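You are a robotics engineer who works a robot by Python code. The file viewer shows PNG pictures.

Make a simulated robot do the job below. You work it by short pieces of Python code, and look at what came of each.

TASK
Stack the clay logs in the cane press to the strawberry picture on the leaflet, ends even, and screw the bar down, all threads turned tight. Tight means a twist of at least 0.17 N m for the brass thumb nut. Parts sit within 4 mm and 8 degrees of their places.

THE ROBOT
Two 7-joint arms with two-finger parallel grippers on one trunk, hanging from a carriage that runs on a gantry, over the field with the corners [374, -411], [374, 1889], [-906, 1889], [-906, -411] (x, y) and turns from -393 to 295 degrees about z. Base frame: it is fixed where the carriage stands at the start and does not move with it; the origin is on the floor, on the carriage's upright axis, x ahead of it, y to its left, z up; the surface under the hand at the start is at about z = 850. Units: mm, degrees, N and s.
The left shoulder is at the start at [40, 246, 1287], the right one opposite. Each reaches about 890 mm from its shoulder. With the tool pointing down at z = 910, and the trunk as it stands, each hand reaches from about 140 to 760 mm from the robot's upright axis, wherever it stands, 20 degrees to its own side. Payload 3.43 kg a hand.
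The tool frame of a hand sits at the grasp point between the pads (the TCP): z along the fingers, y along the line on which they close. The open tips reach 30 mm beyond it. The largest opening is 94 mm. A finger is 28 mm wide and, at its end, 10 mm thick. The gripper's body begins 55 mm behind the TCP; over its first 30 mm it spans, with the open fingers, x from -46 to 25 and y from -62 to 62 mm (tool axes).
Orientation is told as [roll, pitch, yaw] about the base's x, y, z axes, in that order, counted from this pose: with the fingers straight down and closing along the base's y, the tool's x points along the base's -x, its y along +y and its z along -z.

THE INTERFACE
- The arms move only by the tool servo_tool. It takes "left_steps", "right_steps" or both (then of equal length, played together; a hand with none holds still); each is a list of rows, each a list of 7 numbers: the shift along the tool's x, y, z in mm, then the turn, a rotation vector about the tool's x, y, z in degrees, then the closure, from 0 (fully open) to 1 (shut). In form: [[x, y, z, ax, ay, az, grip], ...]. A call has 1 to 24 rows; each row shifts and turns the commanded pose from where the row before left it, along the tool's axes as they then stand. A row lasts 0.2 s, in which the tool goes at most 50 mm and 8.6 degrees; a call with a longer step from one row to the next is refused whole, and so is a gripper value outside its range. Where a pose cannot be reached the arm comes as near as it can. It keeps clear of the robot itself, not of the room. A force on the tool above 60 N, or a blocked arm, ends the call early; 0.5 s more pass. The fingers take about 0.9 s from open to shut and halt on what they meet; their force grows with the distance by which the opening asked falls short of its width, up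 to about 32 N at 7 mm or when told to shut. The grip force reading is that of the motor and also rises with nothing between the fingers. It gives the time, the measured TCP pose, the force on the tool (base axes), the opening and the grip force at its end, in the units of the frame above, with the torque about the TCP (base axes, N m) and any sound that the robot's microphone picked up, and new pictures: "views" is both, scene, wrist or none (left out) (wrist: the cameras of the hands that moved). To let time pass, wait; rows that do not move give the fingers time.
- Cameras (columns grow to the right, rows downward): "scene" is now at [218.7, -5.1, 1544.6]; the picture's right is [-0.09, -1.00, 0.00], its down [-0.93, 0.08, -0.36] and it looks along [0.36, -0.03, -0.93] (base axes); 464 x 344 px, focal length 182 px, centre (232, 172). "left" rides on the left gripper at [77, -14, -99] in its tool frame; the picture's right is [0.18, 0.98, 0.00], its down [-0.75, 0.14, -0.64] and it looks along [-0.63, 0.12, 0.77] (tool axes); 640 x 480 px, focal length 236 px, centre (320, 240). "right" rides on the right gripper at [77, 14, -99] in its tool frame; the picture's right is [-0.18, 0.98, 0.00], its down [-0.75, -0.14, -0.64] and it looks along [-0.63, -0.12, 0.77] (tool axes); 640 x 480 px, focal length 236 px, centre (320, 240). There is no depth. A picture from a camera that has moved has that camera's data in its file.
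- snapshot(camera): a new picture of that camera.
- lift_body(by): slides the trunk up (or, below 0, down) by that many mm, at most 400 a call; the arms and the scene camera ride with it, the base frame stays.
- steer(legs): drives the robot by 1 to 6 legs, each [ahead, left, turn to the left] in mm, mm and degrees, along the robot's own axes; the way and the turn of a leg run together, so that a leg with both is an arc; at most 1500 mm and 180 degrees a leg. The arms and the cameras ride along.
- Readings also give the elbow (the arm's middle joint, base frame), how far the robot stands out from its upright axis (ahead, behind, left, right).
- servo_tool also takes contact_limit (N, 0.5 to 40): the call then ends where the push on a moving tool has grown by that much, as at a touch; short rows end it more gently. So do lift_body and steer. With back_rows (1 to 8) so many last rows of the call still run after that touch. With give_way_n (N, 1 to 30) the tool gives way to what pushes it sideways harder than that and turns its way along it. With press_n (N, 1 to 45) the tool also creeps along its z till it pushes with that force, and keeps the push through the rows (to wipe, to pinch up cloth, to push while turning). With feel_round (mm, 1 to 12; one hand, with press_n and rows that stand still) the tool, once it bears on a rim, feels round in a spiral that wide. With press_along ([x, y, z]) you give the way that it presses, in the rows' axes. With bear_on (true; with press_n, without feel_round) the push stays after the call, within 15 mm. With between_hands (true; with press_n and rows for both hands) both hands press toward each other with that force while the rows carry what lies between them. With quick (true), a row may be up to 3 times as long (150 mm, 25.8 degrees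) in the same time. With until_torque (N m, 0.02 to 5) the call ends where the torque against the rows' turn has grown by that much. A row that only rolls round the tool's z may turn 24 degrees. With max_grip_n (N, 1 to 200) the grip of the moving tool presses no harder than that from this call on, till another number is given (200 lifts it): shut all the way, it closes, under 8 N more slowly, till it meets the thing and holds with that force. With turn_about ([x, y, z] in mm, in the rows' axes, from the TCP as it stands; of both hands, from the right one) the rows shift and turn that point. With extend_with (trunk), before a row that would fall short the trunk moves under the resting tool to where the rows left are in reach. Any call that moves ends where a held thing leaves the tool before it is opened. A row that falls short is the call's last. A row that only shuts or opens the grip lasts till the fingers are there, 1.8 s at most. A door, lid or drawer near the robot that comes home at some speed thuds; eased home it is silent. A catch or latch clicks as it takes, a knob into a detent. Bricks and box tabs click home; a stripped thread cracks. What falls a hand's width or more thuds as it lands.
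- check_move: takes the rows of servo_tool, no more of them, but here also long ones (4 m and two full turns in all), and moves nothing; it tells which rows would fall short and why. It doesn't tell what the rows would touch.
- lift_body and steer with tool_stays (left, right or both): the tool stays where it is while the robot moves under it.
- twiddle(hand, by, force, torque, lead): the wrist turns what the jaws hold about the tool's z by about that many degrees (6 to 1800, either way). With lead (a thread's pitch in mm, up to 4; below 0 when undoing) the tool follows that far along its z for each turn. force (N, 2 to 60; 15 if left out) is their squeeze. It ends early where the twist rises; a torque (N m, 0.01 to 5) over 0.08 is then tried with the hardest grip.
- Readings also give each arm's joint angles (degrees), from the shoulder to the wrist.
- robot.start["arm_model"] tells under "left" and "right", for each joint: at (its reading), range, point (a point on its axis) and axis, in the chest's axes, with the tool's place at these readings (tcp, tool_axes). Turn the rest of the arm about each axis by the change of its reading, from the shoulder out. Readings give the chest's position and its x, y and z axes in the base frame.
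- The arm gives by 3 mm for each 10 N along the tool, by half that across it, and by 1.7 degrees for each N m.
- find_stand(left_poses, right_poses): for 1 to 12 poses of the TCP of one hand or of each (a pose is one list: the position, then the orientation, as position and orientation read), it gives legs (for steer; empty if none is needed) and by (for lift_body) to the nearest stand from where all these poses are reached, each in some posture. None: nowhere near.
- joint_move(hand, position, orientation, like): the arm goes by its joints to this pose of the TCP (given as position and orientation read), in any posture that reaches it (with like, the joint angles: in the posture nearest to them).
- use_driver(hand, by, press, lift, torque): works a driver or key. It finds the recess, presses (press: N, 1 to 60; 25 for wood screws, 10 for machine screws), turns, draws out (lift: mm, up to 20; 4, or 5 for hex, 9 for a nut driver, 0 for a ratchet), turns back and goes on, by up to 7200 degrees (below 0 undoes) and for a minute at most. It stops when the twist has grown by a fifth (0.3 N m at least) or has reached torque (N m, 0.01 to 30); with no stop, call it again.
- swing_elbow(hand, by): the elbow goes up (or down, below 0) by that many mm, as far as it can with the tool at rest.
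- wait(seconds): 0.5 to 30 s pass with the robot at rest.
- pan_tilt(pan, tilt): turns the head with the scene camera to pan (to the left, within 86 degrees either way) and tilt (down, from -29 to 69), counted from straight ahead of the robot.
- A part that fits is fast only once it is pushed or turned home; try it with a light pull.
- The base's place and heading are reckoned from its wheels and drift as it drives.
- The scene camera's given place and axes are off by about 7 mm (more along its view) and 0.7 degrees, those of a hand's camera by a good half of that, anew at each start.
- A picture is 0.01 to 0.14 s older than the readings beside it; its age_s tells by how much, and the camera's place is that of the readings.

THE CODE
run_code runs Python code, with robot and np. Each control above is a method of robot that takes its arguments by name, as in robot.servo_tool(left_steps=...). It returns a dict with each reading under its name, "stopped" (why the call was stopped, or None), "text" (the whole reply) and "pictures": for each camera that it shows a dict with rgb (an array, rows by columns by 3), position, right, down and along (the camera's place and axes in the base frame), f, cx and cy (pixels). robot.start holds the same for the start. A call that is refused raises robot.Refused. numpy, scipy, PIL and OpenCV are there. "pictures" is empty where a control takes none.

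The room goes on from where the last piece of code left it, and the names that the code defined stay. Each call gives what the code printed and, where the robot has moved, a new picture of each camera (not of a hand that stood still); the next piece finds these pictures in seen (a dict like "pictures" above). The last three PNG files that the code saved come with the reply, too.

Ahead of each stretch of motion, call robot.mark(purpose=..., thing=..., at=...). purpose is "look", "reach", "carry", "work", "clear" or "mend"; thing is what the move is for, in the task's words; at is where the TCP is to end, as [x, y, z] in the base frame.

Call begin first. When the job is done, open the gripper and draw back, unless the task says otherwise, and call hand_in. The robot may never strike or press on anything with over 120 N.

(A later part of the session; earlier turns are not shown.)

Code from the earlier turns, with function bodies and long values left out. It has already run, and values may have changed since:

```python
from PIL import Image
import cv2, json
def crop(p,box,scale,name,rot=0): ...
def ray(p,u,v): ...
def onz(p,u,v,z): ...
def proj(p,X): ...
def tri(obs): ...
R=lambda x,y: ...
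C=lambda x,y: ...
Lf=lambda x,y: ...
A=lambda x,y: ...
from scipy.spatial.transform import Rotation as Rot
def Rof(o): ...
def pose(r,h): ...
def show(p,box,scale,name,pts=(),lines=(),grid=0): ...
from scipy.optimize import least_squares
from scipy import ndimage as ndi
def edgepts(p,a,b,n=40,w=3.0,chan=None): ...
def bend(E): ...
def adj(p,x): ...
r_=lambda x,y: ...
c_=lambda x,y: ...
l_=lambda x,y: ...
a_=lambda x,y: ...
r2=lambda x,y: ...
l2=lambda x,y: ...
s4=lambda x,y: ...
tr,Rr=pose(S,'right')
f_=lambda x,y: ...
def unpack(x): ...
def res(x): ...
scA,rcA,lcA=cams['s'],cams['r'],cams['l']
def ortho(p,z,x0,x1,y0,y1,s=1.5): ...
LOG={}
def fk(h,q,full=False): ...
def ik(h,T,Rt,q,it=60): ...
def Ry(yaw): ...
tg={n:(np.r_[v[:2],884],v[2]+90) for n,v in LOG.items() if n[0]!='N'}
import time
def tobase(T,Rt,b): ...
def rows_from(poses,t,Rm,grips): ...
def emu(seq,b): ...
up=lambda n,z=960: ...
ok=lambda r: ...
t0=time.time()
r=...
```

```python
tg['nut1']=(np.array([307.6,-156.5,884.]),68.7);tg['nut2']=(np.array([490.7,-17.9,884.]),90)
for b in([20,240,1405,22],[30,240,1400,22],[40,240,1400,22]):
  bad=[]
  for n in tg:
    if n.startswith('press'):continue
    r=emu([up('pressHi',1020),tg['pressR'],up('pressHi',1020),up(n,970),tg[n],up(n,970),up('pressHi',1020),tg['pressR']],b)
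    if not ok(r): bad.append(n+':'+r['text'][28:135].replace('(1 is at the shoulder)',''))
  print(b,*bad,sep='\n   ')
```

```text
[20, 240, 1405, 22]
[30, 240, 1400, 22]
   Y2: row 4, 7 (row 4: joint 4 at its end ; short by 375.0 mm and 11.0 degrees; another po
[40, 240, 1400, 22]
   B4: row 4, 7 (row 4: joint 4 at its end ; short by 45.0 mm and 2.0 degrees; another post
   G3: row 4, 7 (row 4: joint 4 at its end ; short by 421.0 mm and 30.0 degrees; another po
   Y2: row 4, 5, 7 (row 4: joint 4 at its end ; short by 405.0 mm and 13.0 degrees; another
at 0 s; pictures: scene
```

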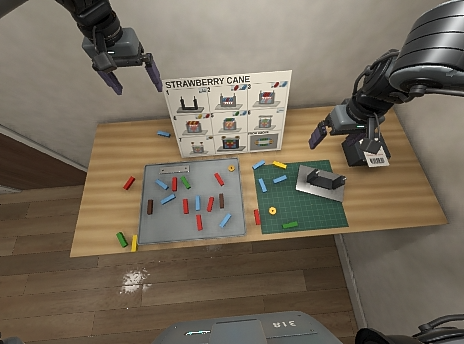

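```python
th=np.radians(22);V=np.array([[np.sin(th)/th,-(1-np.cos(th))/th],[(1-np.cos(th))/th,np.sin(th)/th]])
leg=np.linalg.solve(V,[17,240])
robot.mark(purpose='reach',thing='clay logs and cane press',at=[541,136,1245])
r=robot.lift_body(by=118);print(r['stopped'])
r=robot.steer(legs=[[float(leg[0]),float(leg[1]),22]]);print(r['text']);last=r
```

```text
None
clock: 3.9
left_position: [501.1, 659.1, 1328.0]
left_orientation: [-0.1, 0.0, 22.1]
left_ft_force: [0.6, 0.1, 0.2]
left_moment: [0.02, 0.0, 0.03]
left_finger_gap: 94.1
left_finger_force: 0.1
left_joint angles: [124.4, 14.4, -127.3, 61.6, -83.6, 41.8, 128.4]
left_elbow: [205.3, 645.5, 1578.3]
right_position: [542.4, 135.3, 1243.8]
right_orientation: [0.0, 0.0, 22.1]
right_ft_force: [0.4, 0.0, -0.1]
right_moment: [-0.03, 0.01, 0.06]
right_finger_gap: 94.2
right_finger_force: 0.0
right_joint angles: [-36.5, 138.8, 36.1, 115.3, -62.2, 28.4, 152.6]
right_elbow: [390.2, -101.2, 1606.3]
trunk travel left (down, up): [-718.0, 63.0]
robot x, y, heading: [15.4, 235.5, 22.3]
stands out: [661.0, 94.0, 391.0, 538.0]
chest position: [17.7, 237.4, 1405.5]
chest axes: [[0.9263, 0.3767, 0.0], [-0.3767, 0.9263, -0.0001], [0.0, 0.0001, 1.0]]
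head pan, tilt: [-5.0, 68.8]
at 4 s; pictures: scene, right, left
```

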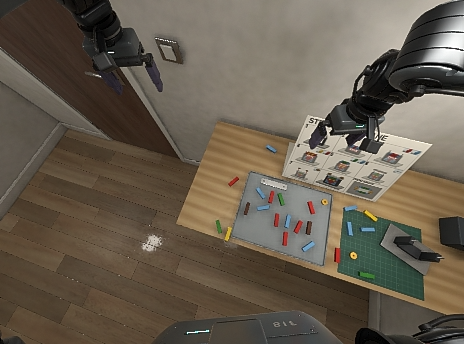

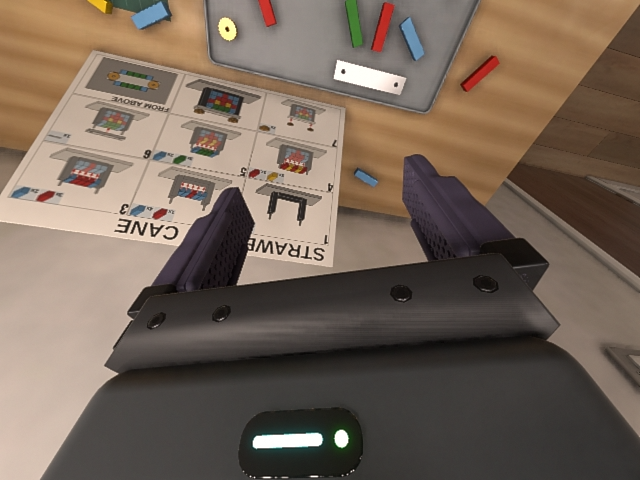

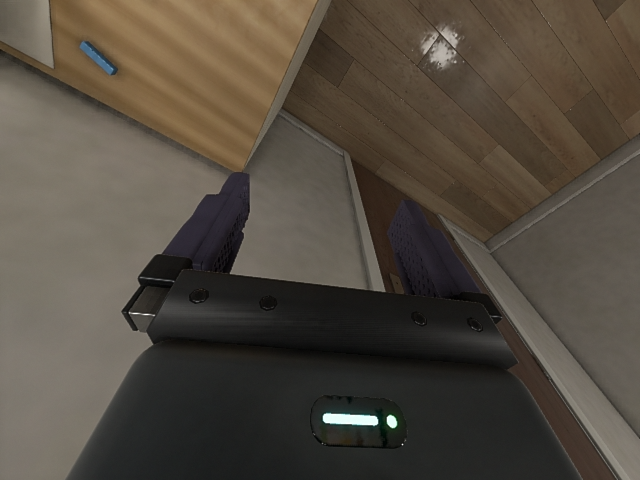

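```python
np.set_printoptions(precision=2)
p=seen['right'];t,Rm=pose(last,'right')
print(Rm.T@(p['position']-t),[np.round(Rm.T@p[k],4).tolist() for k in('right','down','along')])
for i in range(3):
    s=robot.snapshot(camera='right');q=s['pictures']['right'];print(list(s.keys()),q['position'],q['along'].tolist(),q['age_s'])
s1=dict(seen);st1=last
crop(p,(0,45,350,270),4.5,'a.png',180)
crop(p,(330,155,400,200),14,'b.png',180)
crop(seen['left'],(60,25,140,90),14,'c.png',180)
```

```text
[  78.1    14.98 -101.4 ] [[-0.1843, 0.9829, 0.0012], [-0.753, -0.1404, -0.6428], [-0.6317, -0.1193, 0.766]]
['stopped', 'text', 'taken', 'pictures'] [ 464.4  119.8 1345.2] [0.6302, 0.1271, -0.766] 0.039
['stopped', 'text', 'taken', 'pictures'] [ 464.4  119.8 1345.2] [0.6302, 0.1271, -0.766] 0.039
['stopped', 'text', 'taken', 'pictures'] [ 464.4  119.8 1345.2] [0.6302, 0.1271, -0.766] 0.039
at 4 s; pictures: a.png, b.png, c.png
```

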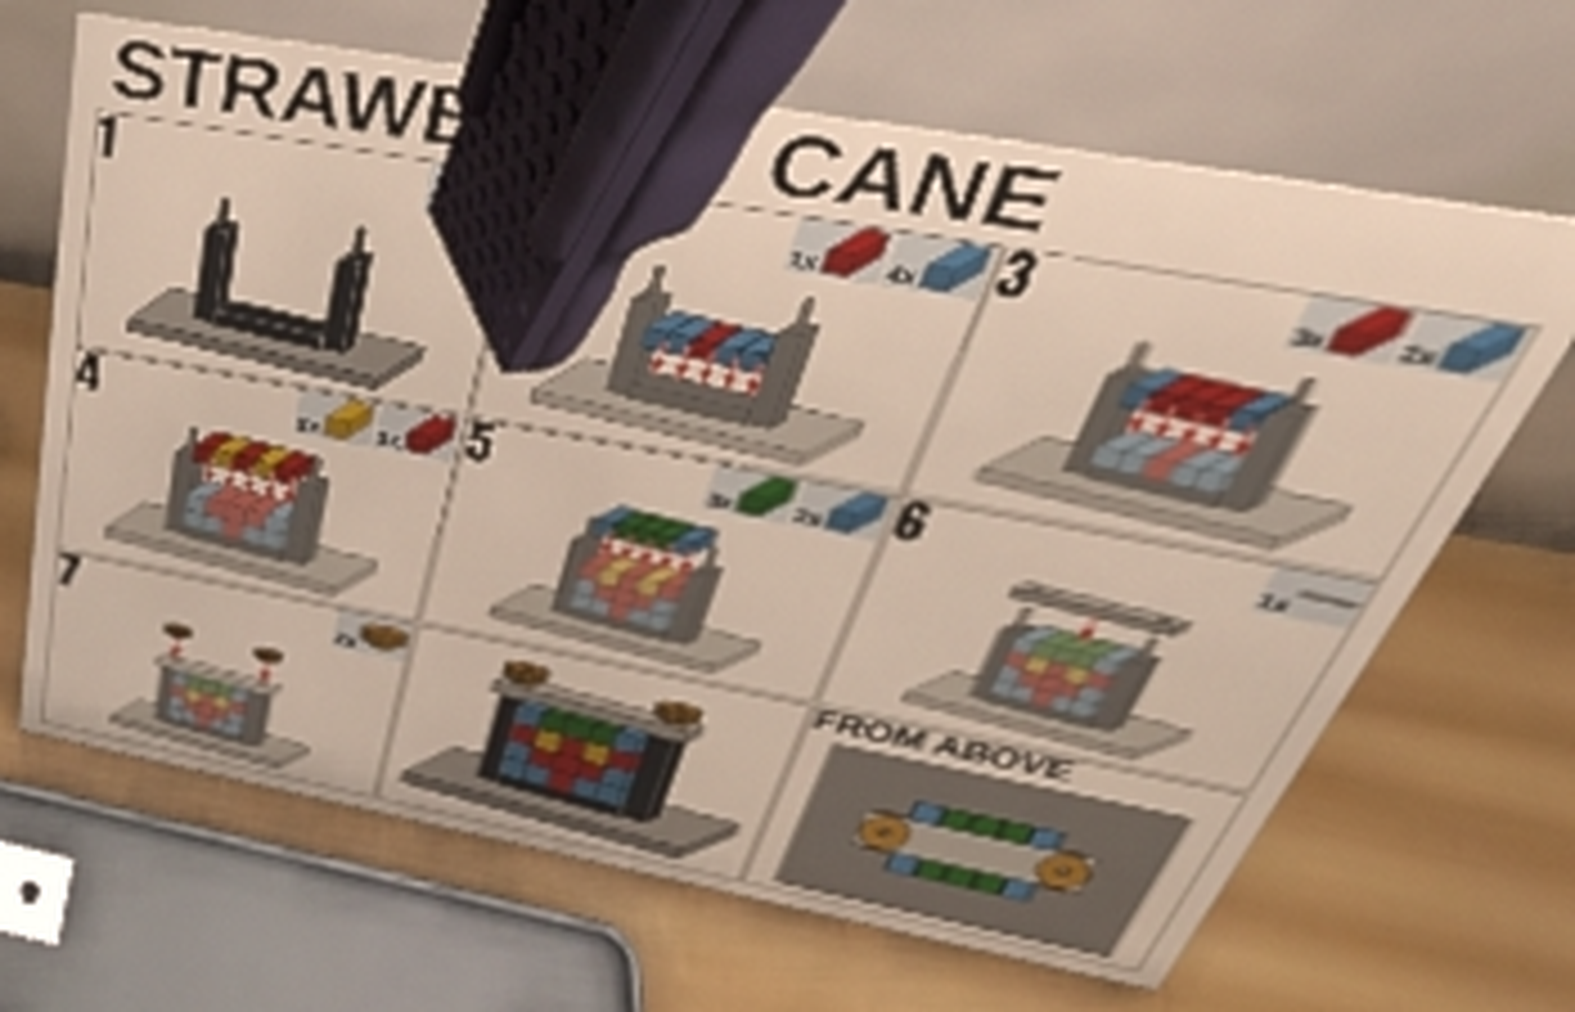

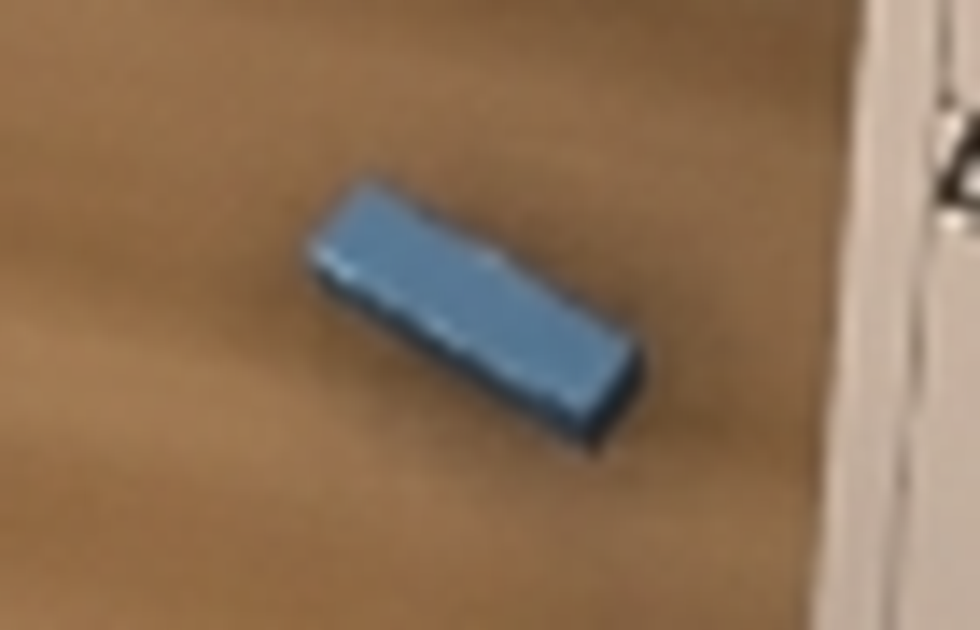

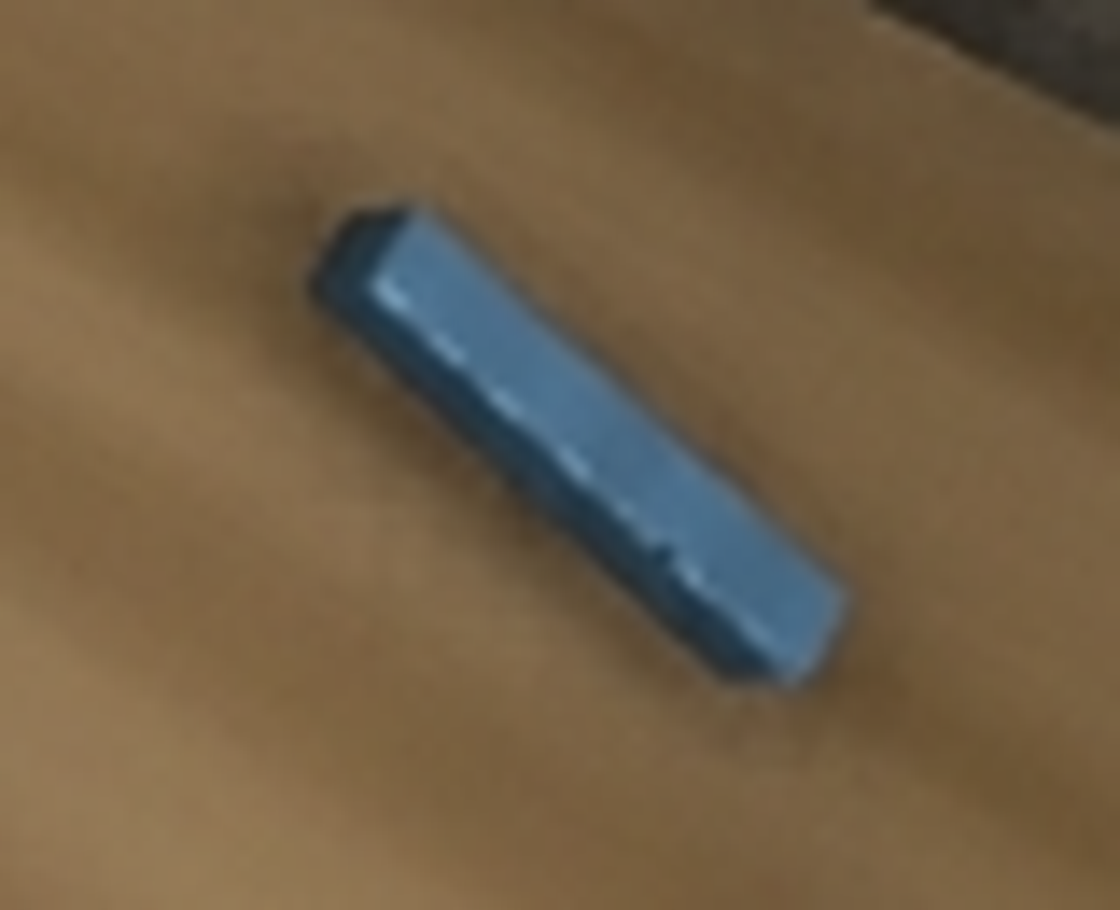

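```python
MC=dict(t=Rr.T@(rcA['position']-tr),R=Rr.T@np.stack([rcA['right'],rcA['down'],rcA['along']],1))
print(MC)
def mkcam(rgb,t,Rm,M=None):
    M=M or MC;Rc=Rm@M['R']
    return dict(rgb=rgb,position=t+Rm@M['t'],right=Rc[:,0],down=Rc[:,1],along=Rc[:,2],f=235.5,cx=320.,cy=240.)
NOM=np.array([77,14.2,-99.])
def meas(r,pic=None):
    t,Rm=pose(r,'right')
    if pic is not None: t=(t+pic['position']-Rm@NOM)/2
    return t,Rm
t1,R1=meas(st1,s1['right']);c1=mkcam(s1['right']['rgb'],t1,R1);print(t1)
SG=np.array([[x,y,z] for x in(-1,1) for y in(-1,1) for z in(-1,1)],float)
EDG=[(i,j) for i in range(8) for j in range(i+1,8) if np.abs(SG[i]-SG[j]).sum()==2]
def Rz(a): return Rot.from_euler('z',a,degrees=True).as_matrix()
def boxpts(c,Rb,hs): return c+(SG*hs)@Rb.T
def boxedges(cam,c,Rb,hs):
    o=Rb.T@(cam['position']-c);out=[]
    for i,j in EDG:
        ks=[k for k in range(3) if SG[i,k]==SG[j,k]]
        v=[SG[i,k]*o[k]>hs[k] for k in ks]
        if any(v): out.append((i,j,sum(v)))
    return out
def boxlines(cam,c,Rb,hs):
    uv=proj(cam,boxpts(c,Rb,hs));return [(uv[i],uv[j]) for i,j,_ in boxedges(cam,c,Rb,hs)]
LH=np.array([27,7.5,7.5])
ln=[]
for n,v in LOG.items(): 
    if n in('B1','Y1','R2','G2','R6','B7','R7','B8'): ln+=boxlines(c1,np.r_[v[:2],857.5],Rz(v[2]),LH)
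show(c1,(60,0,520,200),3.4,'a.png',lines=ln,pts=proj(c1,[[506.3,259.7,861],[506.3,166.4,861],[490.7,-17.9,864.6],[558.9,184.8,850],[559.6,-235.2,850],[720.6,186.1,1100.3]]))
```

```text
{'t': array([ 69.06,  12.38, -95.43]), 'R': array([[-0.19, -0.75, -0.64],
       [ 0.98, -0.14, -0.13],
       [ 0.  , -0.65,  0.76]])}
[ 541.74  135.46 1245.  ]
at 4 s; pictures: a.png
```

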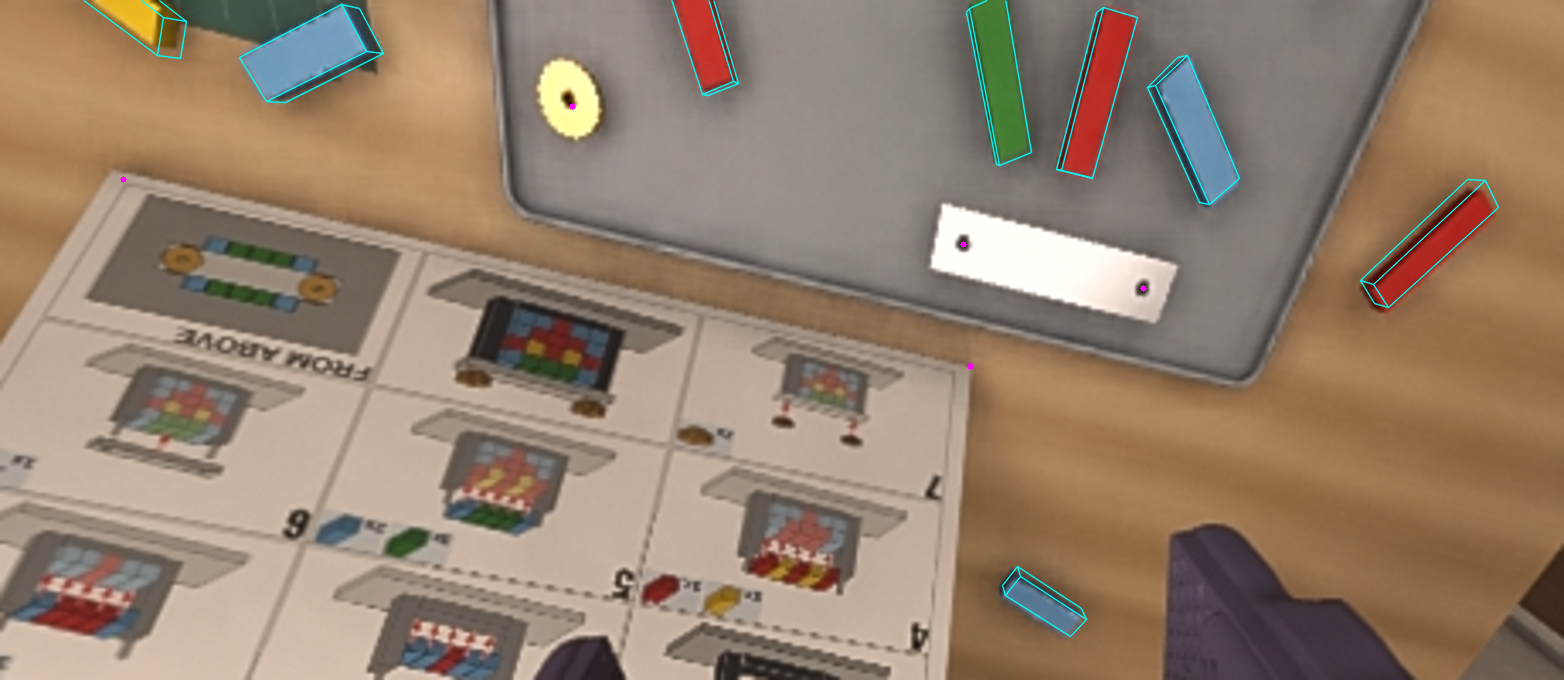

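```python
CT,CYAW=t1.copy(),22.12; CG=0.0
HIST=[]
gap2g=lambda w: float(np.clip(1-w/94.1,0,1))
def toolx(yaw): return Ry(yaw)[:,0]
def bez(P,n=400):
    P=np.array(P,float);u=np.linspace(0,1,n)[:,None];Q=[p[None]*np.ones_like(u) for p in P]
    while len(Q)>1: Q=[a*(1-u)+b*u for a,b in zip(Q[:-1],Q[1:])]
    return Q[0]
def timed(curve,yaw0,yaw1,vmax=44,acc=14,w=7.8,yr=(0.0,1.0),v0=0,v1=0,nmin=1):
    s=np.r_[0,np.cumsum(np.linalg.norm(np.diff(curve,axis=0),axis=1))];L=s[-1]
    v=np.minimum(vmax,np.minimum(np.sqrt(v0**2+2*acc*s),np.sqrt(v1**2+2*acc*(L-s))))
    tt=np.r_[0,np.cumsum(np.diff(s)/np.maximum((v[1:]+v[:-1])/2,1e-6))]
    for n in range(max(nmin,int(np.ceil(tt[-1]))),60):
        si=np.interp(np.arange(n+1)/n*tt[-1],tt,s)
        f=np.clip((np.arange(n+1)/n-yr[0])/(yr[1]-yr[0]),0,1);f=0.5*f+0.5*(3*f**2-2*f**3)
        yw=yaw0+(yaw1-yaw0)*f
        if np.abs(np.diff(yw)).max()<=w: break
    Pp=np.stack([np.interp(si,s,curve[:,k]) for k in range(3)],1)
    return [(Pp[i],yw[i]) for i in range(1,n+1)]
def go(path,grips=None,check=True,quiet=False,**kw):
    global CT,CYAW,CG,last,cam
    if grips is None: grips=CG
    if np.isscalar(grips): grips=[grips]*len(path)
    rows=rows_from([(np.array(T,float),Ry(y)) for T,y in path],CT,Ry(CYAW),grips)
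    assert len(rows)<=24,len(rows)
    if check:
        c=robot.check_move(right_steps=rows)
        if not ok(c): raise RuntimeError(c['text'])
    r=robot.servo_tool(right_steps=rows,views='wrist',**kw);last=r
    pic=r['pictures'].get('right');tm,Rm=meas(r,pic)
    CG=grips[-1]
    if r['stopped']:
        print('STOPPED',r['stopped']);CT=tm.copy();CYAW=CYAW+((r['right_orientation'][2]-CYAW+180)%360-180)
    else: CT,CYAW=np.array(path[-1][0],float),float(path[-1][1])
    pic=robot.snapshot(camera='right')['pictures']['right']
    HIST.append(dict(CT=CT.copy(),yaw=CYAW,r={k:v for k,v in r.items() if k!='pictures'},pic=pic,tm=tm))
    cam=mkcam(pic['rgb'],CT,Ry(CYAW))
    if not quiet: print('#%d t=%.1f cmd'%(len(HIST)-1,r['clock']),CT,round(CYAW,2),'d',tm-CT,r['right_orientation'],'F',r['right_ft_force'],'gap',r['right_finger_gap'],r['right_finger_force'],'q',r['right_joint angles'],'trunk',r['trunk travel left (down, up)'][1], [ (k,r[k]) for k in r if 'sound' in k or 'hear' in k])
    return r
OFF=8.0
def graspxy(v,yaw,off=None): return np.r_[v[:2],0]-(OFF if off is None else off)*toolx(yaw)
yaw=LOG['B3'][2]+90;T=graspxy(LOG['B3'],yaw)+[0,0,945]
robot.mark(purpose='reach',thing='blue clay log',at=[float(T[0]),float(T[1]),884])
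path=timed(bez([CT,CT+[-50,-130,-70],T+[0,10,120],T]),CYAW,yaw)
print(len(path))
r=go(path,list(np.linspace(0,gap2g(68),len(path))));print(r['text'])
```

```text
15
#0 t=8.0 cmd [ 434.25 -203.18  945.  ] 17.7 d [-0.47  0.97  0.72] [0.0, -0.1, 17.5] F [0.4, 0.6, 0.4] gap 68.1 0.1 q [2.2, 101.0, -56.0, 108.1, -35.5, -3.7, 104.8] trunk 63.0 []
clock: 8.0
left_position: [501.1, 659.1, 1328.2]
left_orientation: [0.0, 0.0, 22.2]
left_ft_force: [-0.7, 0.2, 0.9]
left_moment: [-0.01, -0.04, -0.03]
left_finger_gap: 94.1
left_finger_force: 0.1
left_joint angles: [124.4, 14.3, -127.4, 61.5, -83.7, 41.8, 128.3]
left_elbow: [205.3, 645.5, 1578.3]
right_position: [434.1, -201.9, 945.5]
right_orientation: [0.0, -0.1, 17.5]
right_ft_force: [0.4, 0.6, 0.4]
right_moment: [0.0, 0.0, -0.02]
right_finger_gap: 68.1
right_finger_force: 0.1
right_joint angles: [2.2, 101.0, -56.0, 108.1, -35.5, -3.7, 104.8]
right_elbow: [287.5, -280.9, 1447.1]
right joints allow a turn about the tool's z of: [70.0, -300.0]
trunk travel left (down, up): [-718.0, 63.0]
robot x, y, heading: [15.8, 237.3, 22.2]
stands out: [661.0, 94.0, 391.0, 646.0]
chest position: [17.0, 238.4, 1405.2]
chest axes: [[0.9261, 0.3772, 0.0], [-0.3772, 0.9261, 0.0], [0.0, 0.0, 1.0]]
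head pan, tilt: [-4.9, 68.8]
at 8 s; pictures: scene, right
```

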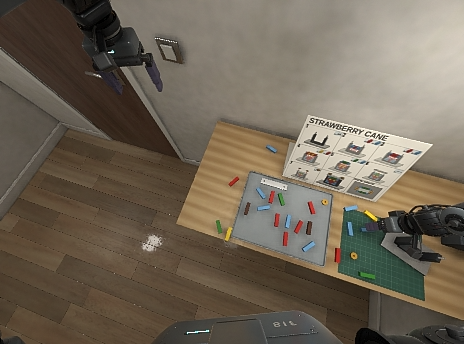

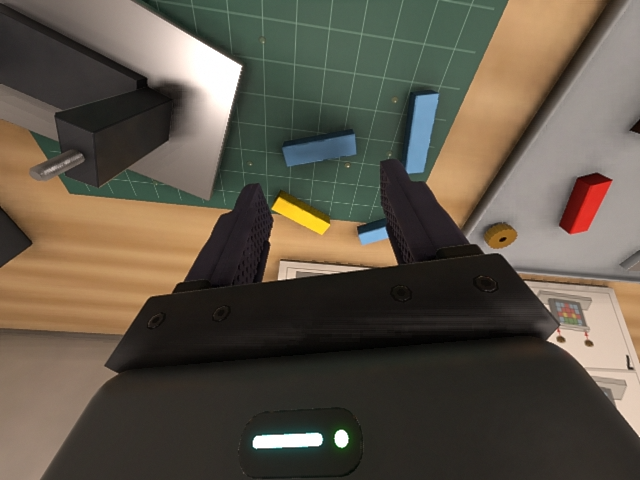

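```python
def lin(rgb):
    return np.asarray(rgb).astype(np.float32)
def findedges(img,P,Nn,w,minq=2.0):
    s=np.arange(-w-1.5,w+1.51,.25);Tt=np.c_[Nn[:,1],-Nn[:,0]];pr=0
    for e in(-1,0,1):
        q=(P[:,None]+s[None,:,None]*Nn[:,None]+e*Tt[:,None]-0.5).astype(np.float32)
        pr=pr+cv2.remap(img,q[...,0],q[...,1],cv2.INTER_LINEAR,borderMode=cv2.BORDER_REPLICATE)/3
    g=np.linalg.norm(ndi.gaussian_filter1d(pr,2.0,axis=1,order=1,mode='nearest'),axis=2)*4
    sc_=g*np.exp(-0.5*(s/(w*0.9))**2)[None]
    pk=np.zeros_like(g,bool);pk[:,1:-1]=(g[:,1:-1]>=g[:,:-2])&(g[:,1:-1]>=g[:,2:]);pk&=(np.abs(s)<=w)[None]
    i=np.argmax(sc_*pk,1);i=np.clip(i,1,len(s)-2);k=np.arange(len(P))
    a,b,c=g[k,i-1],g[k,i],g[k,i+1];d=s[i]+.25*np.clip(0.5*(a-c)/np.minimum(a-2*b+c,-1e-6),-1,1)
    return d,np.where(pk.any(1)&(b>minq),b,0)
def hidden(cam,X,boxes,eps=0.3):
    o=cam['position'];h=np.zeros(len(X),bool)
    for c,Rb,hs in boxes:
        ob=Rb.T@(o-c);d=(X-o)@Rb;d=np.where(np.abs(d)<1e-9,1e-9,d);hh=np.array(hs)-eps
        t0_=(-hh-ob)/d;t1_=(hh-ob)/d;tn=np.minimum(t0_,t1_).max(1);tf=np.maximum(t0_,t1_).min(1)
        h|=(tn<tf)&(tn<0.999)&(tf>0)
    return h
def handboxes(t,Rm,gap):
    B=[(t+Rm@[-10,0,-85],Rm,[37,62,31])]
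    for s in(-1,1):
        B+=[(t+Rm@[0,s*(gap/2+5),-12],Rm,[15,6.5,43.5]),(t+Rm@[0,s*(gap/2+10),-22],Rm,[17.5,11.5,36])]
    return B
def fitboxes(cam,model,x0,occ=(),ws=(6,3,2,1.5),prior=None,sel=None,step=2.5,minq=2.0):
    img=lin(cam['rgb']);x=np.array(x0,float)
    for w in ws:
        B=model(x);I=[];Lc=[];Ld=[];Wt=[]
        for bi,(c,Rb,hs) in enumerate(B):
            uv=proj(cam,boxpts(c,Rb,hs))
            for i,j,nv in boxedges(cam,c,Rb,hs):
                wt=1.0 if sel is None else sel(bi,SG[i],SG[j],nv)
                if not wt: continue
                n=int(np.clip(np.linalg.norm(uv[i]-uv[j])/step,2,80))
                for u in np.linspace(.12,.88,n): I.append(bi);Lc.append(SG[i]*(1-u)+SG[j]*u);Ld.append(SG[j]-SG[i]);Wt.append(wt)
        I=np.array(I);Lc=np.array(Lc);Ld=np.array(Ld);Wt=np.array(Wt)
        def pts(x,Lc,I):
            B=model(x);c=np.array([b[0] for b in B]);Rb=np.array([b[1] for b in B]);hs=np.array([b[2] for b in B])
            return c[I]+np.einsum('nij,nj->ni',Rb[I],Lc*hs[I])
        X=pts(x,Lc,I);P=proj(cam,X);D=proj(cam,pts(x,Lc+0.01*Ld,I))-P;D/=np.linalg.norm(D,axis=1)[:,None];Nn=np.c_[-D[:,1],D[:,0]]
        m=~hidden(cam,X,list(B)+list(occ))&(P[:,0]>4)&(P[:,0]<cam['cx']*2-4)&(P[:,1]>4)&(P[:,1]<cam['cy']*2-4)&((X-cam['position'])@cam['along']>10)
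        I,Lc,P,Nn,Wt=I[m],Lc[m],P[m],Nn[m],Wt[m]
        d,q=findedges(img,P,Nn,w,minq);m=q>0
        I,Lc,Q,Nn,Wt=I[m],Lc[m],(P+d[:,None]*Nn)[m],Nn[m],(Wt*np.sqrt(np.clip(q/10,0,1)))[m]
        def rs(x):
            r=((proj(cam,pts(x,Lc,I))-Q)*Nn).sum(1)*Wt
            return r if prior is None else np.r_[r,prior(x)]
        x=least_squares(rs,x,loss='cauchy',f_scale=w/4).x
    r=((proj(cam,pts(x,Lc,I))-Q)*Nn).sum(1)
    return x,dict(Q=Q,N=Nn,I=I,L=Lc,W=Wt,r=r,n=len(r),med=float(np.median(np.abs(r))),lines=sum([boxlines(cam,*b) for b in model(x)],[]))
def autobox(pts,pad=25,shape=(640,480)):
    lo=np.maximum(np.min(pts,0)-pad,0).astype(int);hi=np.minimum(np.max(pts,0)+pad,shape).astype(int);return (int(lo[0]),int(lo[1]),int(hi[0]),int(hi[1]))
occ=handboxes(CT,Ry(CYAW),68)
ln=[];pp=[]
for n in('B3','B2','Y1','R2'):
    v=LOG[n]
    x,inf=fitboxes(cam,lambda x:[(np.r_[x[:2],850+x[5]/2],Rz(x[2]),np.array([x[3],x[4],x[5]])/2)],np.r_[v,54,15,15],occ)
    print(n,v,x,inf['n'],round(inf['med'],2));ln+=inf['lines'];pp+=list(inf['Q'])
show(cam,(240,70,460,260),6.5,'a.png',lines=ln)
show(cam,(0,0,280,220),5,'b.png')
```

```text
B3 [ 426.63 -205.62  -72.3 ] [ 427.88 -205.58  -73.07   53.88   14.97   13.47] 104 0.08
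B2 [ 407.87 -134.09   12.68] [ 395.34 -132.66   12.13   20.74   15.84    0.03] 61 0.1
Y1 [ 488.97 -213.01   62.37] [ 489.43 -214.85   63.32   54.08   14.86   13.28] 88 0.09
R2 [448.1   33.19  27.19] [451.21  37.74  25.81  54.67  14.77  13.68] 97 0.1
at 8 s; pictures: a.png, b.png
```

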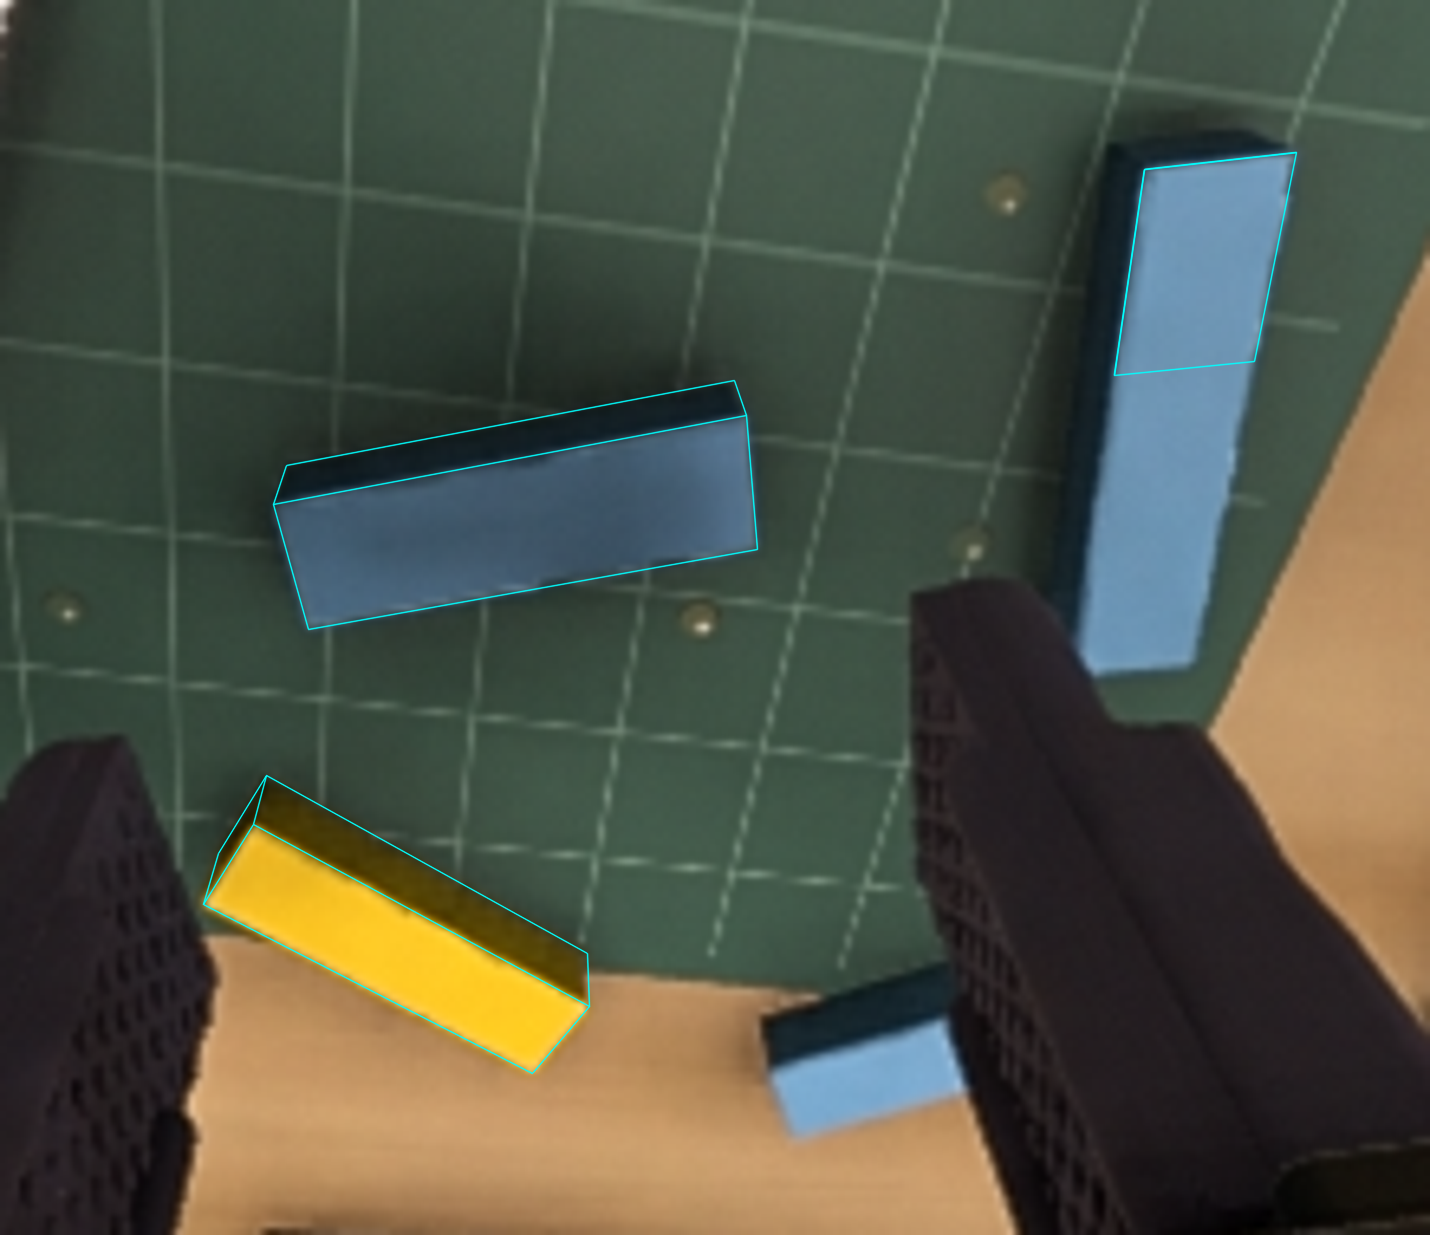

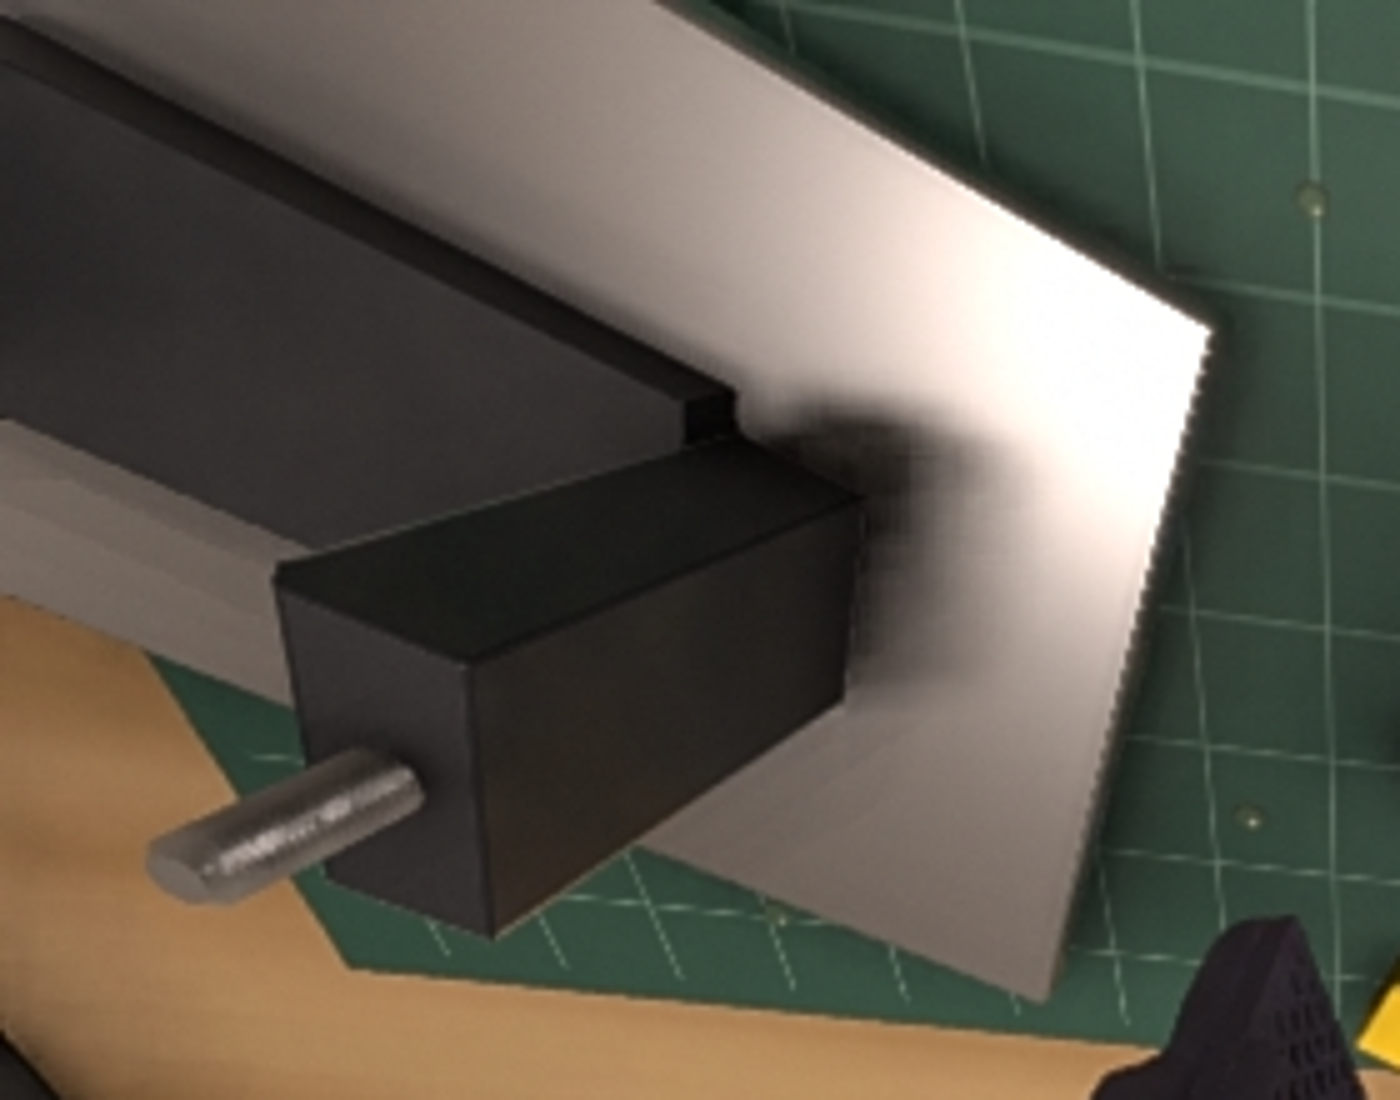

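```python
def ortho2(p,z,x0,x1,y0,y1,s,name):
    O=ortho(p,z,x0,x1,y0,y1,s)
    for x in range(x0,x1,20):cv2.putText(O,str(x),(2,int((x1-x)*s)+4),0,0.45,(255,255,0),1);cv2.line(O,(35,int((x1-x)*s)),(50,int((x1-x)*s)),(255,255,0),1)
    for y in range(y0,y1,20):cv2.putText(O,str(y),(int((y1-y)*s)-15,14),0,0.45,(255,255,0),1);cv2.line(O,(int((y1-y)*s),18),(int((y1-y)*s),33),(255,255,0),1)
    Image.fromarray(O).save(name)
ortho2(cam,850,320,520,-440,-80,4,'a.png');ortho2(rcA,850,320,520,-440,-80,4,'b.png')
```

```text
at 8 s; pictures: a.png, b.png
```

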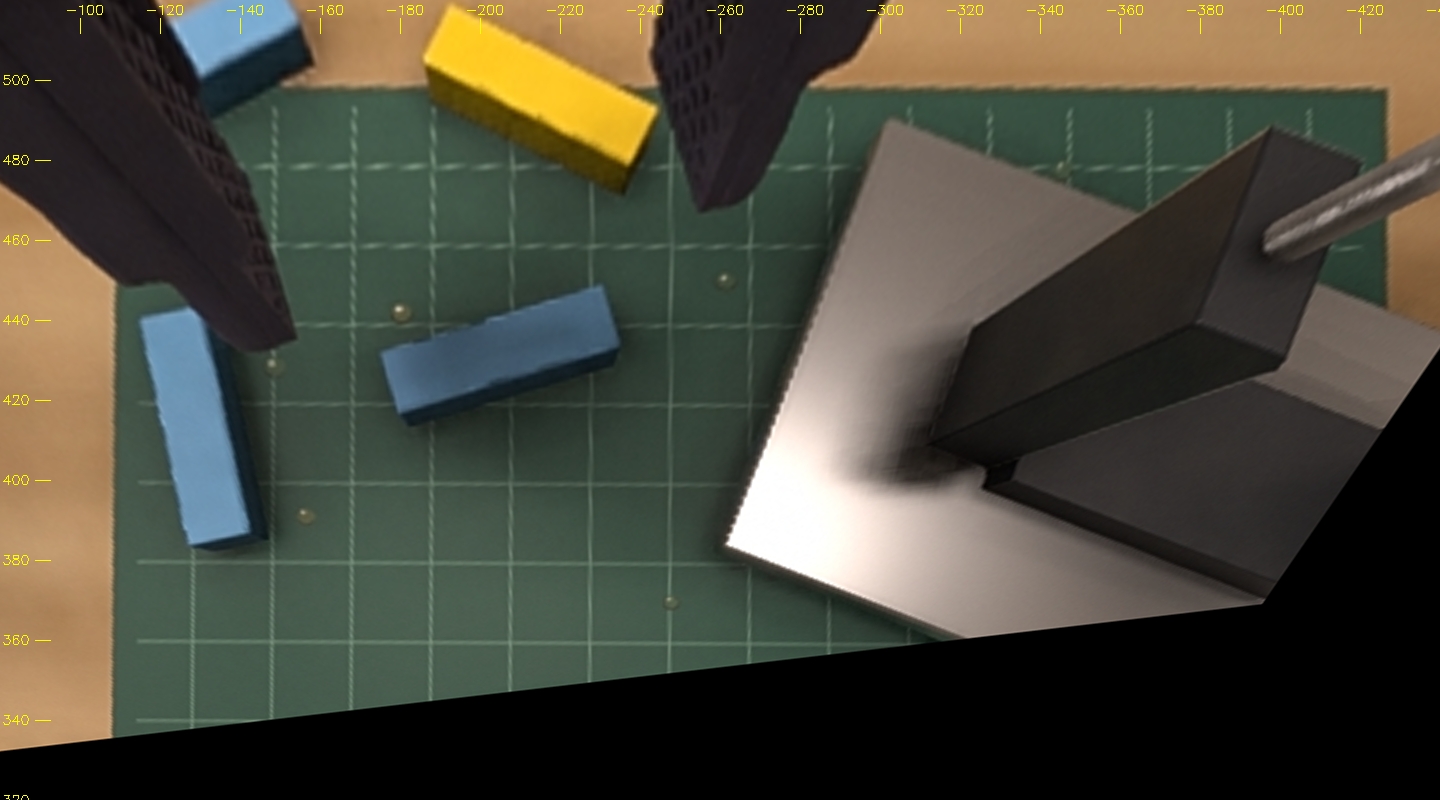

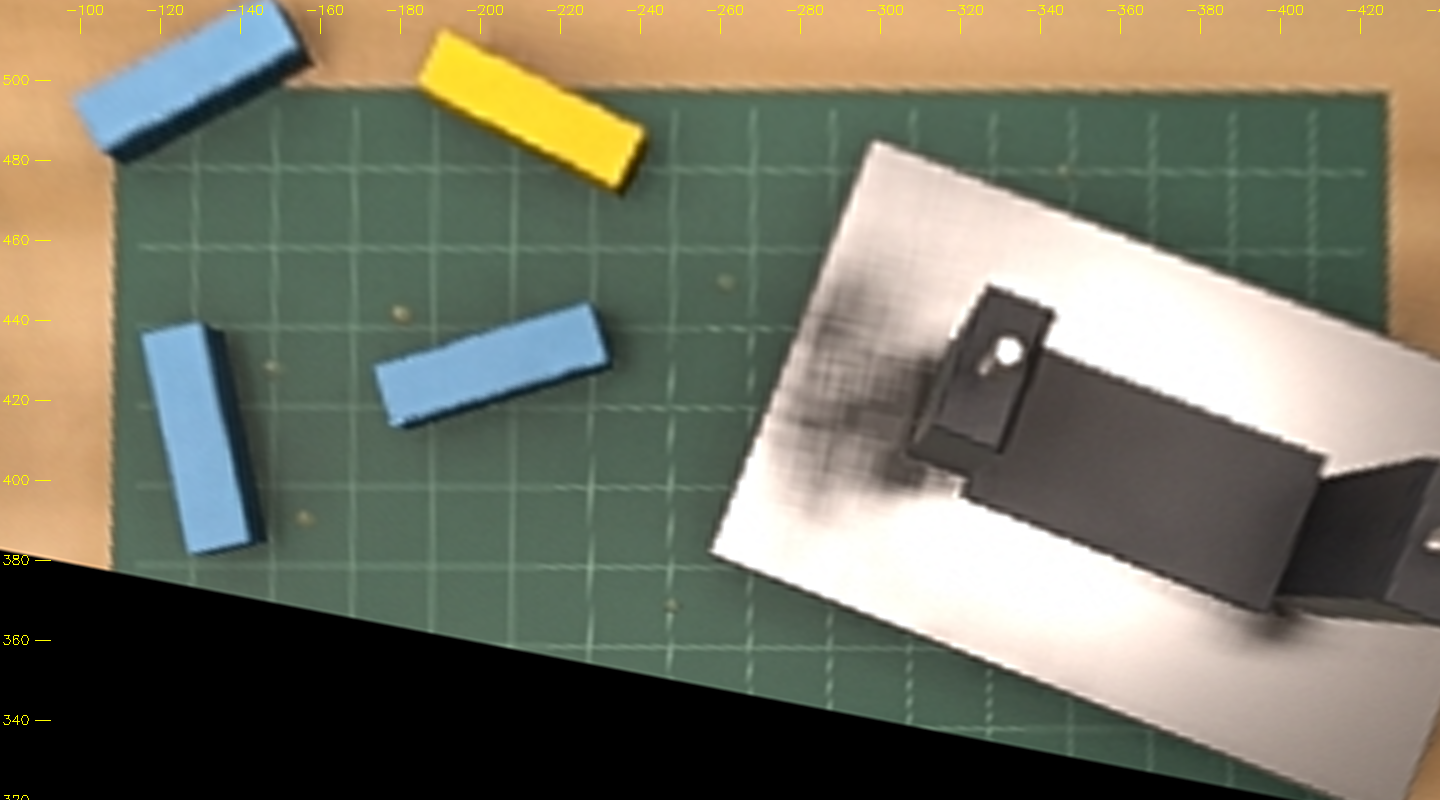

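```python
GX0,GY0=338.8,-127.7
gx=GX0+20*np.arange(-5,8);gy=GY0-20*np.arange(0,15)
GP=[];GD=[]
for x in gx:
    for y in np.r_[gy[0]+20,gy]:
        for o in(5,8,12,15):
            if gy[-1]-12<y-o<gy[0]+12: GP.append([x,y-o,850]);GD.append([0,1,0])
for y in gy:
    for x in np.r_[gx[0]-20,gx]:
        for o in(5,8,12,15):
            if gx[0]<x+o<gx[-1]+12: GP.append([x+o,y,850]);GD.append([1,0,0])
GP=np.array(GP,float);GD=np.array(GD,float)
def gridfit(cam,occ=(),ws=(4,2,1.2),pr=(30,3)):
    img=lin(cam['rgb']);x=np.zeros(6)
    for w in ws:
        c=adj(cam,x);P=proj(c,GP);D=proj(c,GP+GD)-P;D/=np.linalg.norm(D,axis=1)[:,None];Nn=np.c_[-D[:,1],D[:,0]]
        m=~hidden(c,GP,occ)&(P[:,0]>8)&(P[:,0]<632)&(P[:,1]>8)&(P[:,1]<472)&((GP-c['position'])@c['along']>10)
        X,P,D,Nn=GP[m],P[m],D[m],Nn[m];s=np.arange(-w-3,w+3.01,.25);pr_=0
        for e in(-2,-1,0,1,2):
            q=(P[:,None]+s[None,:,None]*Nn[:,None]+e*D[:,None]-0.5).astype(np.float32)
            pr_=pr_+cv2.remap(img,q[...,0],q[...,1],cv2.INTER_LINEAR)/5
        green=((pr_[...,1]>pr_[...,0]*1.12)&(pr_[...,1]>pr_[...,2]*1.02)&(pr_[...,1]<pr_[...,2]*1.6)).all(1)
        g=-ndi.gaussian_filter1d(pr_.mean(2),3.5,axis=1,order=2,mode='nearest')*16
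        i=np.argmax(g*(np.abs(s)<=w),1);i=np.clip(i,1,len(s)-2);k=np.arange(len(P));a,b,cc=g[k,i-1],g[k,i],g[k,i+1]
        d=s[i]+.25*np.clip(.5*(a-cc)/np.minimum(a-2*b+cc,-1e-6),-1,1);m=green&(b>2.0)
        X,Q,Nn=X[m],(P+d[:,None]*Nn)[m],Nn[m]
        f=lambda x:np.r_[((proj(adj(cam,x),X)-Q)*Nn).sum(1),x[:3]/pr[0]*.3,x[3:]/pr[1]*.3]
        so=least_squares(f,x,loss='cauchy',f_scale=w/4);x=so.x
    sd=np.sqrt(np.diag(np.linalg.inv(so.jac.T@so.jac)))*0.15
    return x,adj(cam,x),dict(n=len(X),med=float(np.median(np.abs(f(x)))),sd=sd,X=X,Q=Q,N=Nn)
x,cg,inf=gridfit(cam,occ);print(x,inf['n'],inf['med'],inf['sd'])
x,rg_,inf=gridfit(rcA,handboxes(tr,Rr,94));print(x,inf['n'],inf['med'],inf['sd'])
# press model: cx,cy,yaw(log axis),half gap,post t,post w,post top,bed top,bed w,plate top,plate L,plate W,stud top,stud d
def pressboxes(x):
    c=np.r_[x[:2],0];Rb=Rz(x[2]);hg,pt,pw,zt,zb,bw,zp,pl,pW=x[3:12]
    B=[(c+Rb@[0,s*(hg+pt/2),(zt+zp)/2],Rb,np.array([pw/2,pt/2,(zt-zp)/2])) for s in(-1,1)]
    B.append((c+[0,0,(zb+zp)/2],Rb,np.array([bw/2,hg,(zb-zp)/2])))
    B.append((c+[0,0,(850+zp)/2],Rb,np.array([pW/2,pl/2,(zp-850)/2])))
    return B
for c_,o in((cg,[(292/5,565/5),(468/5,662/5),(492/5,937/5),(860/5,495/5),(685/5,400/5),(735/5,392/5),(1212/5,328/5),(1047/5,1000/5),(185/5,875/5)]),):
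    pass
pairs=dict(post_on=((468/5,662/5),R(710,402)[1:]),post_of=((492/5,937/5),R(688,560)[1:]),post_in=((278/5,577/5),R(640,388)[1:]),post_base=((860/5,495/5),R(724,362)[1:]),bed=((685/5,400/5),R(662,327)[1:]),pl_n=((1212/5,328/5),R(900,193)[1:]),pl_f=((1047/5,1000/5),R(812,670)[1:]),stud=((183/5,876/5),R(655,497)[1:]))
for n,(a,b) in pairs.items(): print(n,tri([(cg,*a),(rg_,*b)]))
```

```text
[-1.13 -0.9   1.13 -0.24  0.32 -0.07] 343 0.0412648304880333 [0.12 0.09 0.05 0.04 0.02 0.01]
[-0.82 -1.99  0.91 -0.21  0.46 -0.01] 355 0.0717174929870584 [0.72 0.34 0.16 0.11 0.04 0.03]
post_on (array([ 406.02, -305.4 ,  934.96]), [0.3, 0.3])
post_of (array([ 433.78, -316.94,  934.13]), [0.0, 0.0])
post_in (array([ 401.27, -318.95,  933.53]), [0.2, 0.2])
post_base (array([ 405.76, -305.61,  863.79]), [0.2, 0.2])
bed (array([ 395.56, -317.94,  874.19]), [0.1, 0.1])
pl_n (array([ 382.09, -258.13,  863.92]), [0.1, 0.1])
pl_f (array([ 483.18, -296.95,  860.47]), [0.2, 0.2])
stud (array([ 417.5 , -318.17,  954.96]), [0.1, 0.1])
at 8 s; pictures: none, as the robot has not moved
```

```python
MC['R']=MC['R']@Rot.from_rotvec(np.radians([-0.23,0.35,-0.05])).as_matrix()
g_=lambda x,y:(240+x/6.5,70+y/6.5)
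FO=[(94.2,1,-1,f_(412,218)),(94.2,-1,-1,f_(473,355)),(94.2,1,1,f_(1044,103)),(94.2,-1,1,f_(1036,262)),
    (68.1,1,-1,g_(124,737)),(68.1,-1,-1,g_(216,985)),(68.1,1,1,g_(912,595)),(68.1,-1,1,g_(917,885))]
def rf(x):
    c=mkcam(None,np.zeros(3),np.eye(3),dict(t=x[:3],R=MC['R']@Rot.from_rotvec(np.radians(x[5:8])).as_matrix()))
    return np.r_[np.concatenate([proj(c,[sx*x[3],sy*(g/2+x[4]),30])-uv for g,sx,sy,uv in FO])/0.3,x[5:8]/0.15]
so=least_squares(rf,np.r_[MC['t'],13.3,0,0,0,0]);print(so.x,so.fun*0.3,np.sqrt(np.diag(np.linalg.inv(so.jac.T@so.jac))))
print('from grid', Ry(CYAW).T@(cg['position']-CT), Rr.T@(rg_['position']-tr), MC['t'])
```

```text
[ 70.4   11.74 -95.61  13.74   0.8    0.04   0.03  -0.07] [-0.55 -0.11  0.33  0.64 -0.06  0.16  0.06  1.67 -0.12  0.08  0.43 -0.47 -0.09  0.12  0.11 -2.13  0.09  0.06 -0.14] [0.76 0.41 1.23 0.15 0.41 0.15 0.14 0.08]
from grid [ 70.41  11.86 -96.56] [ 69.89  10.39 -96.33] [ 69.06  12.38 -95.43]
at 8 s; pictures: none, as the robot has not moved
```

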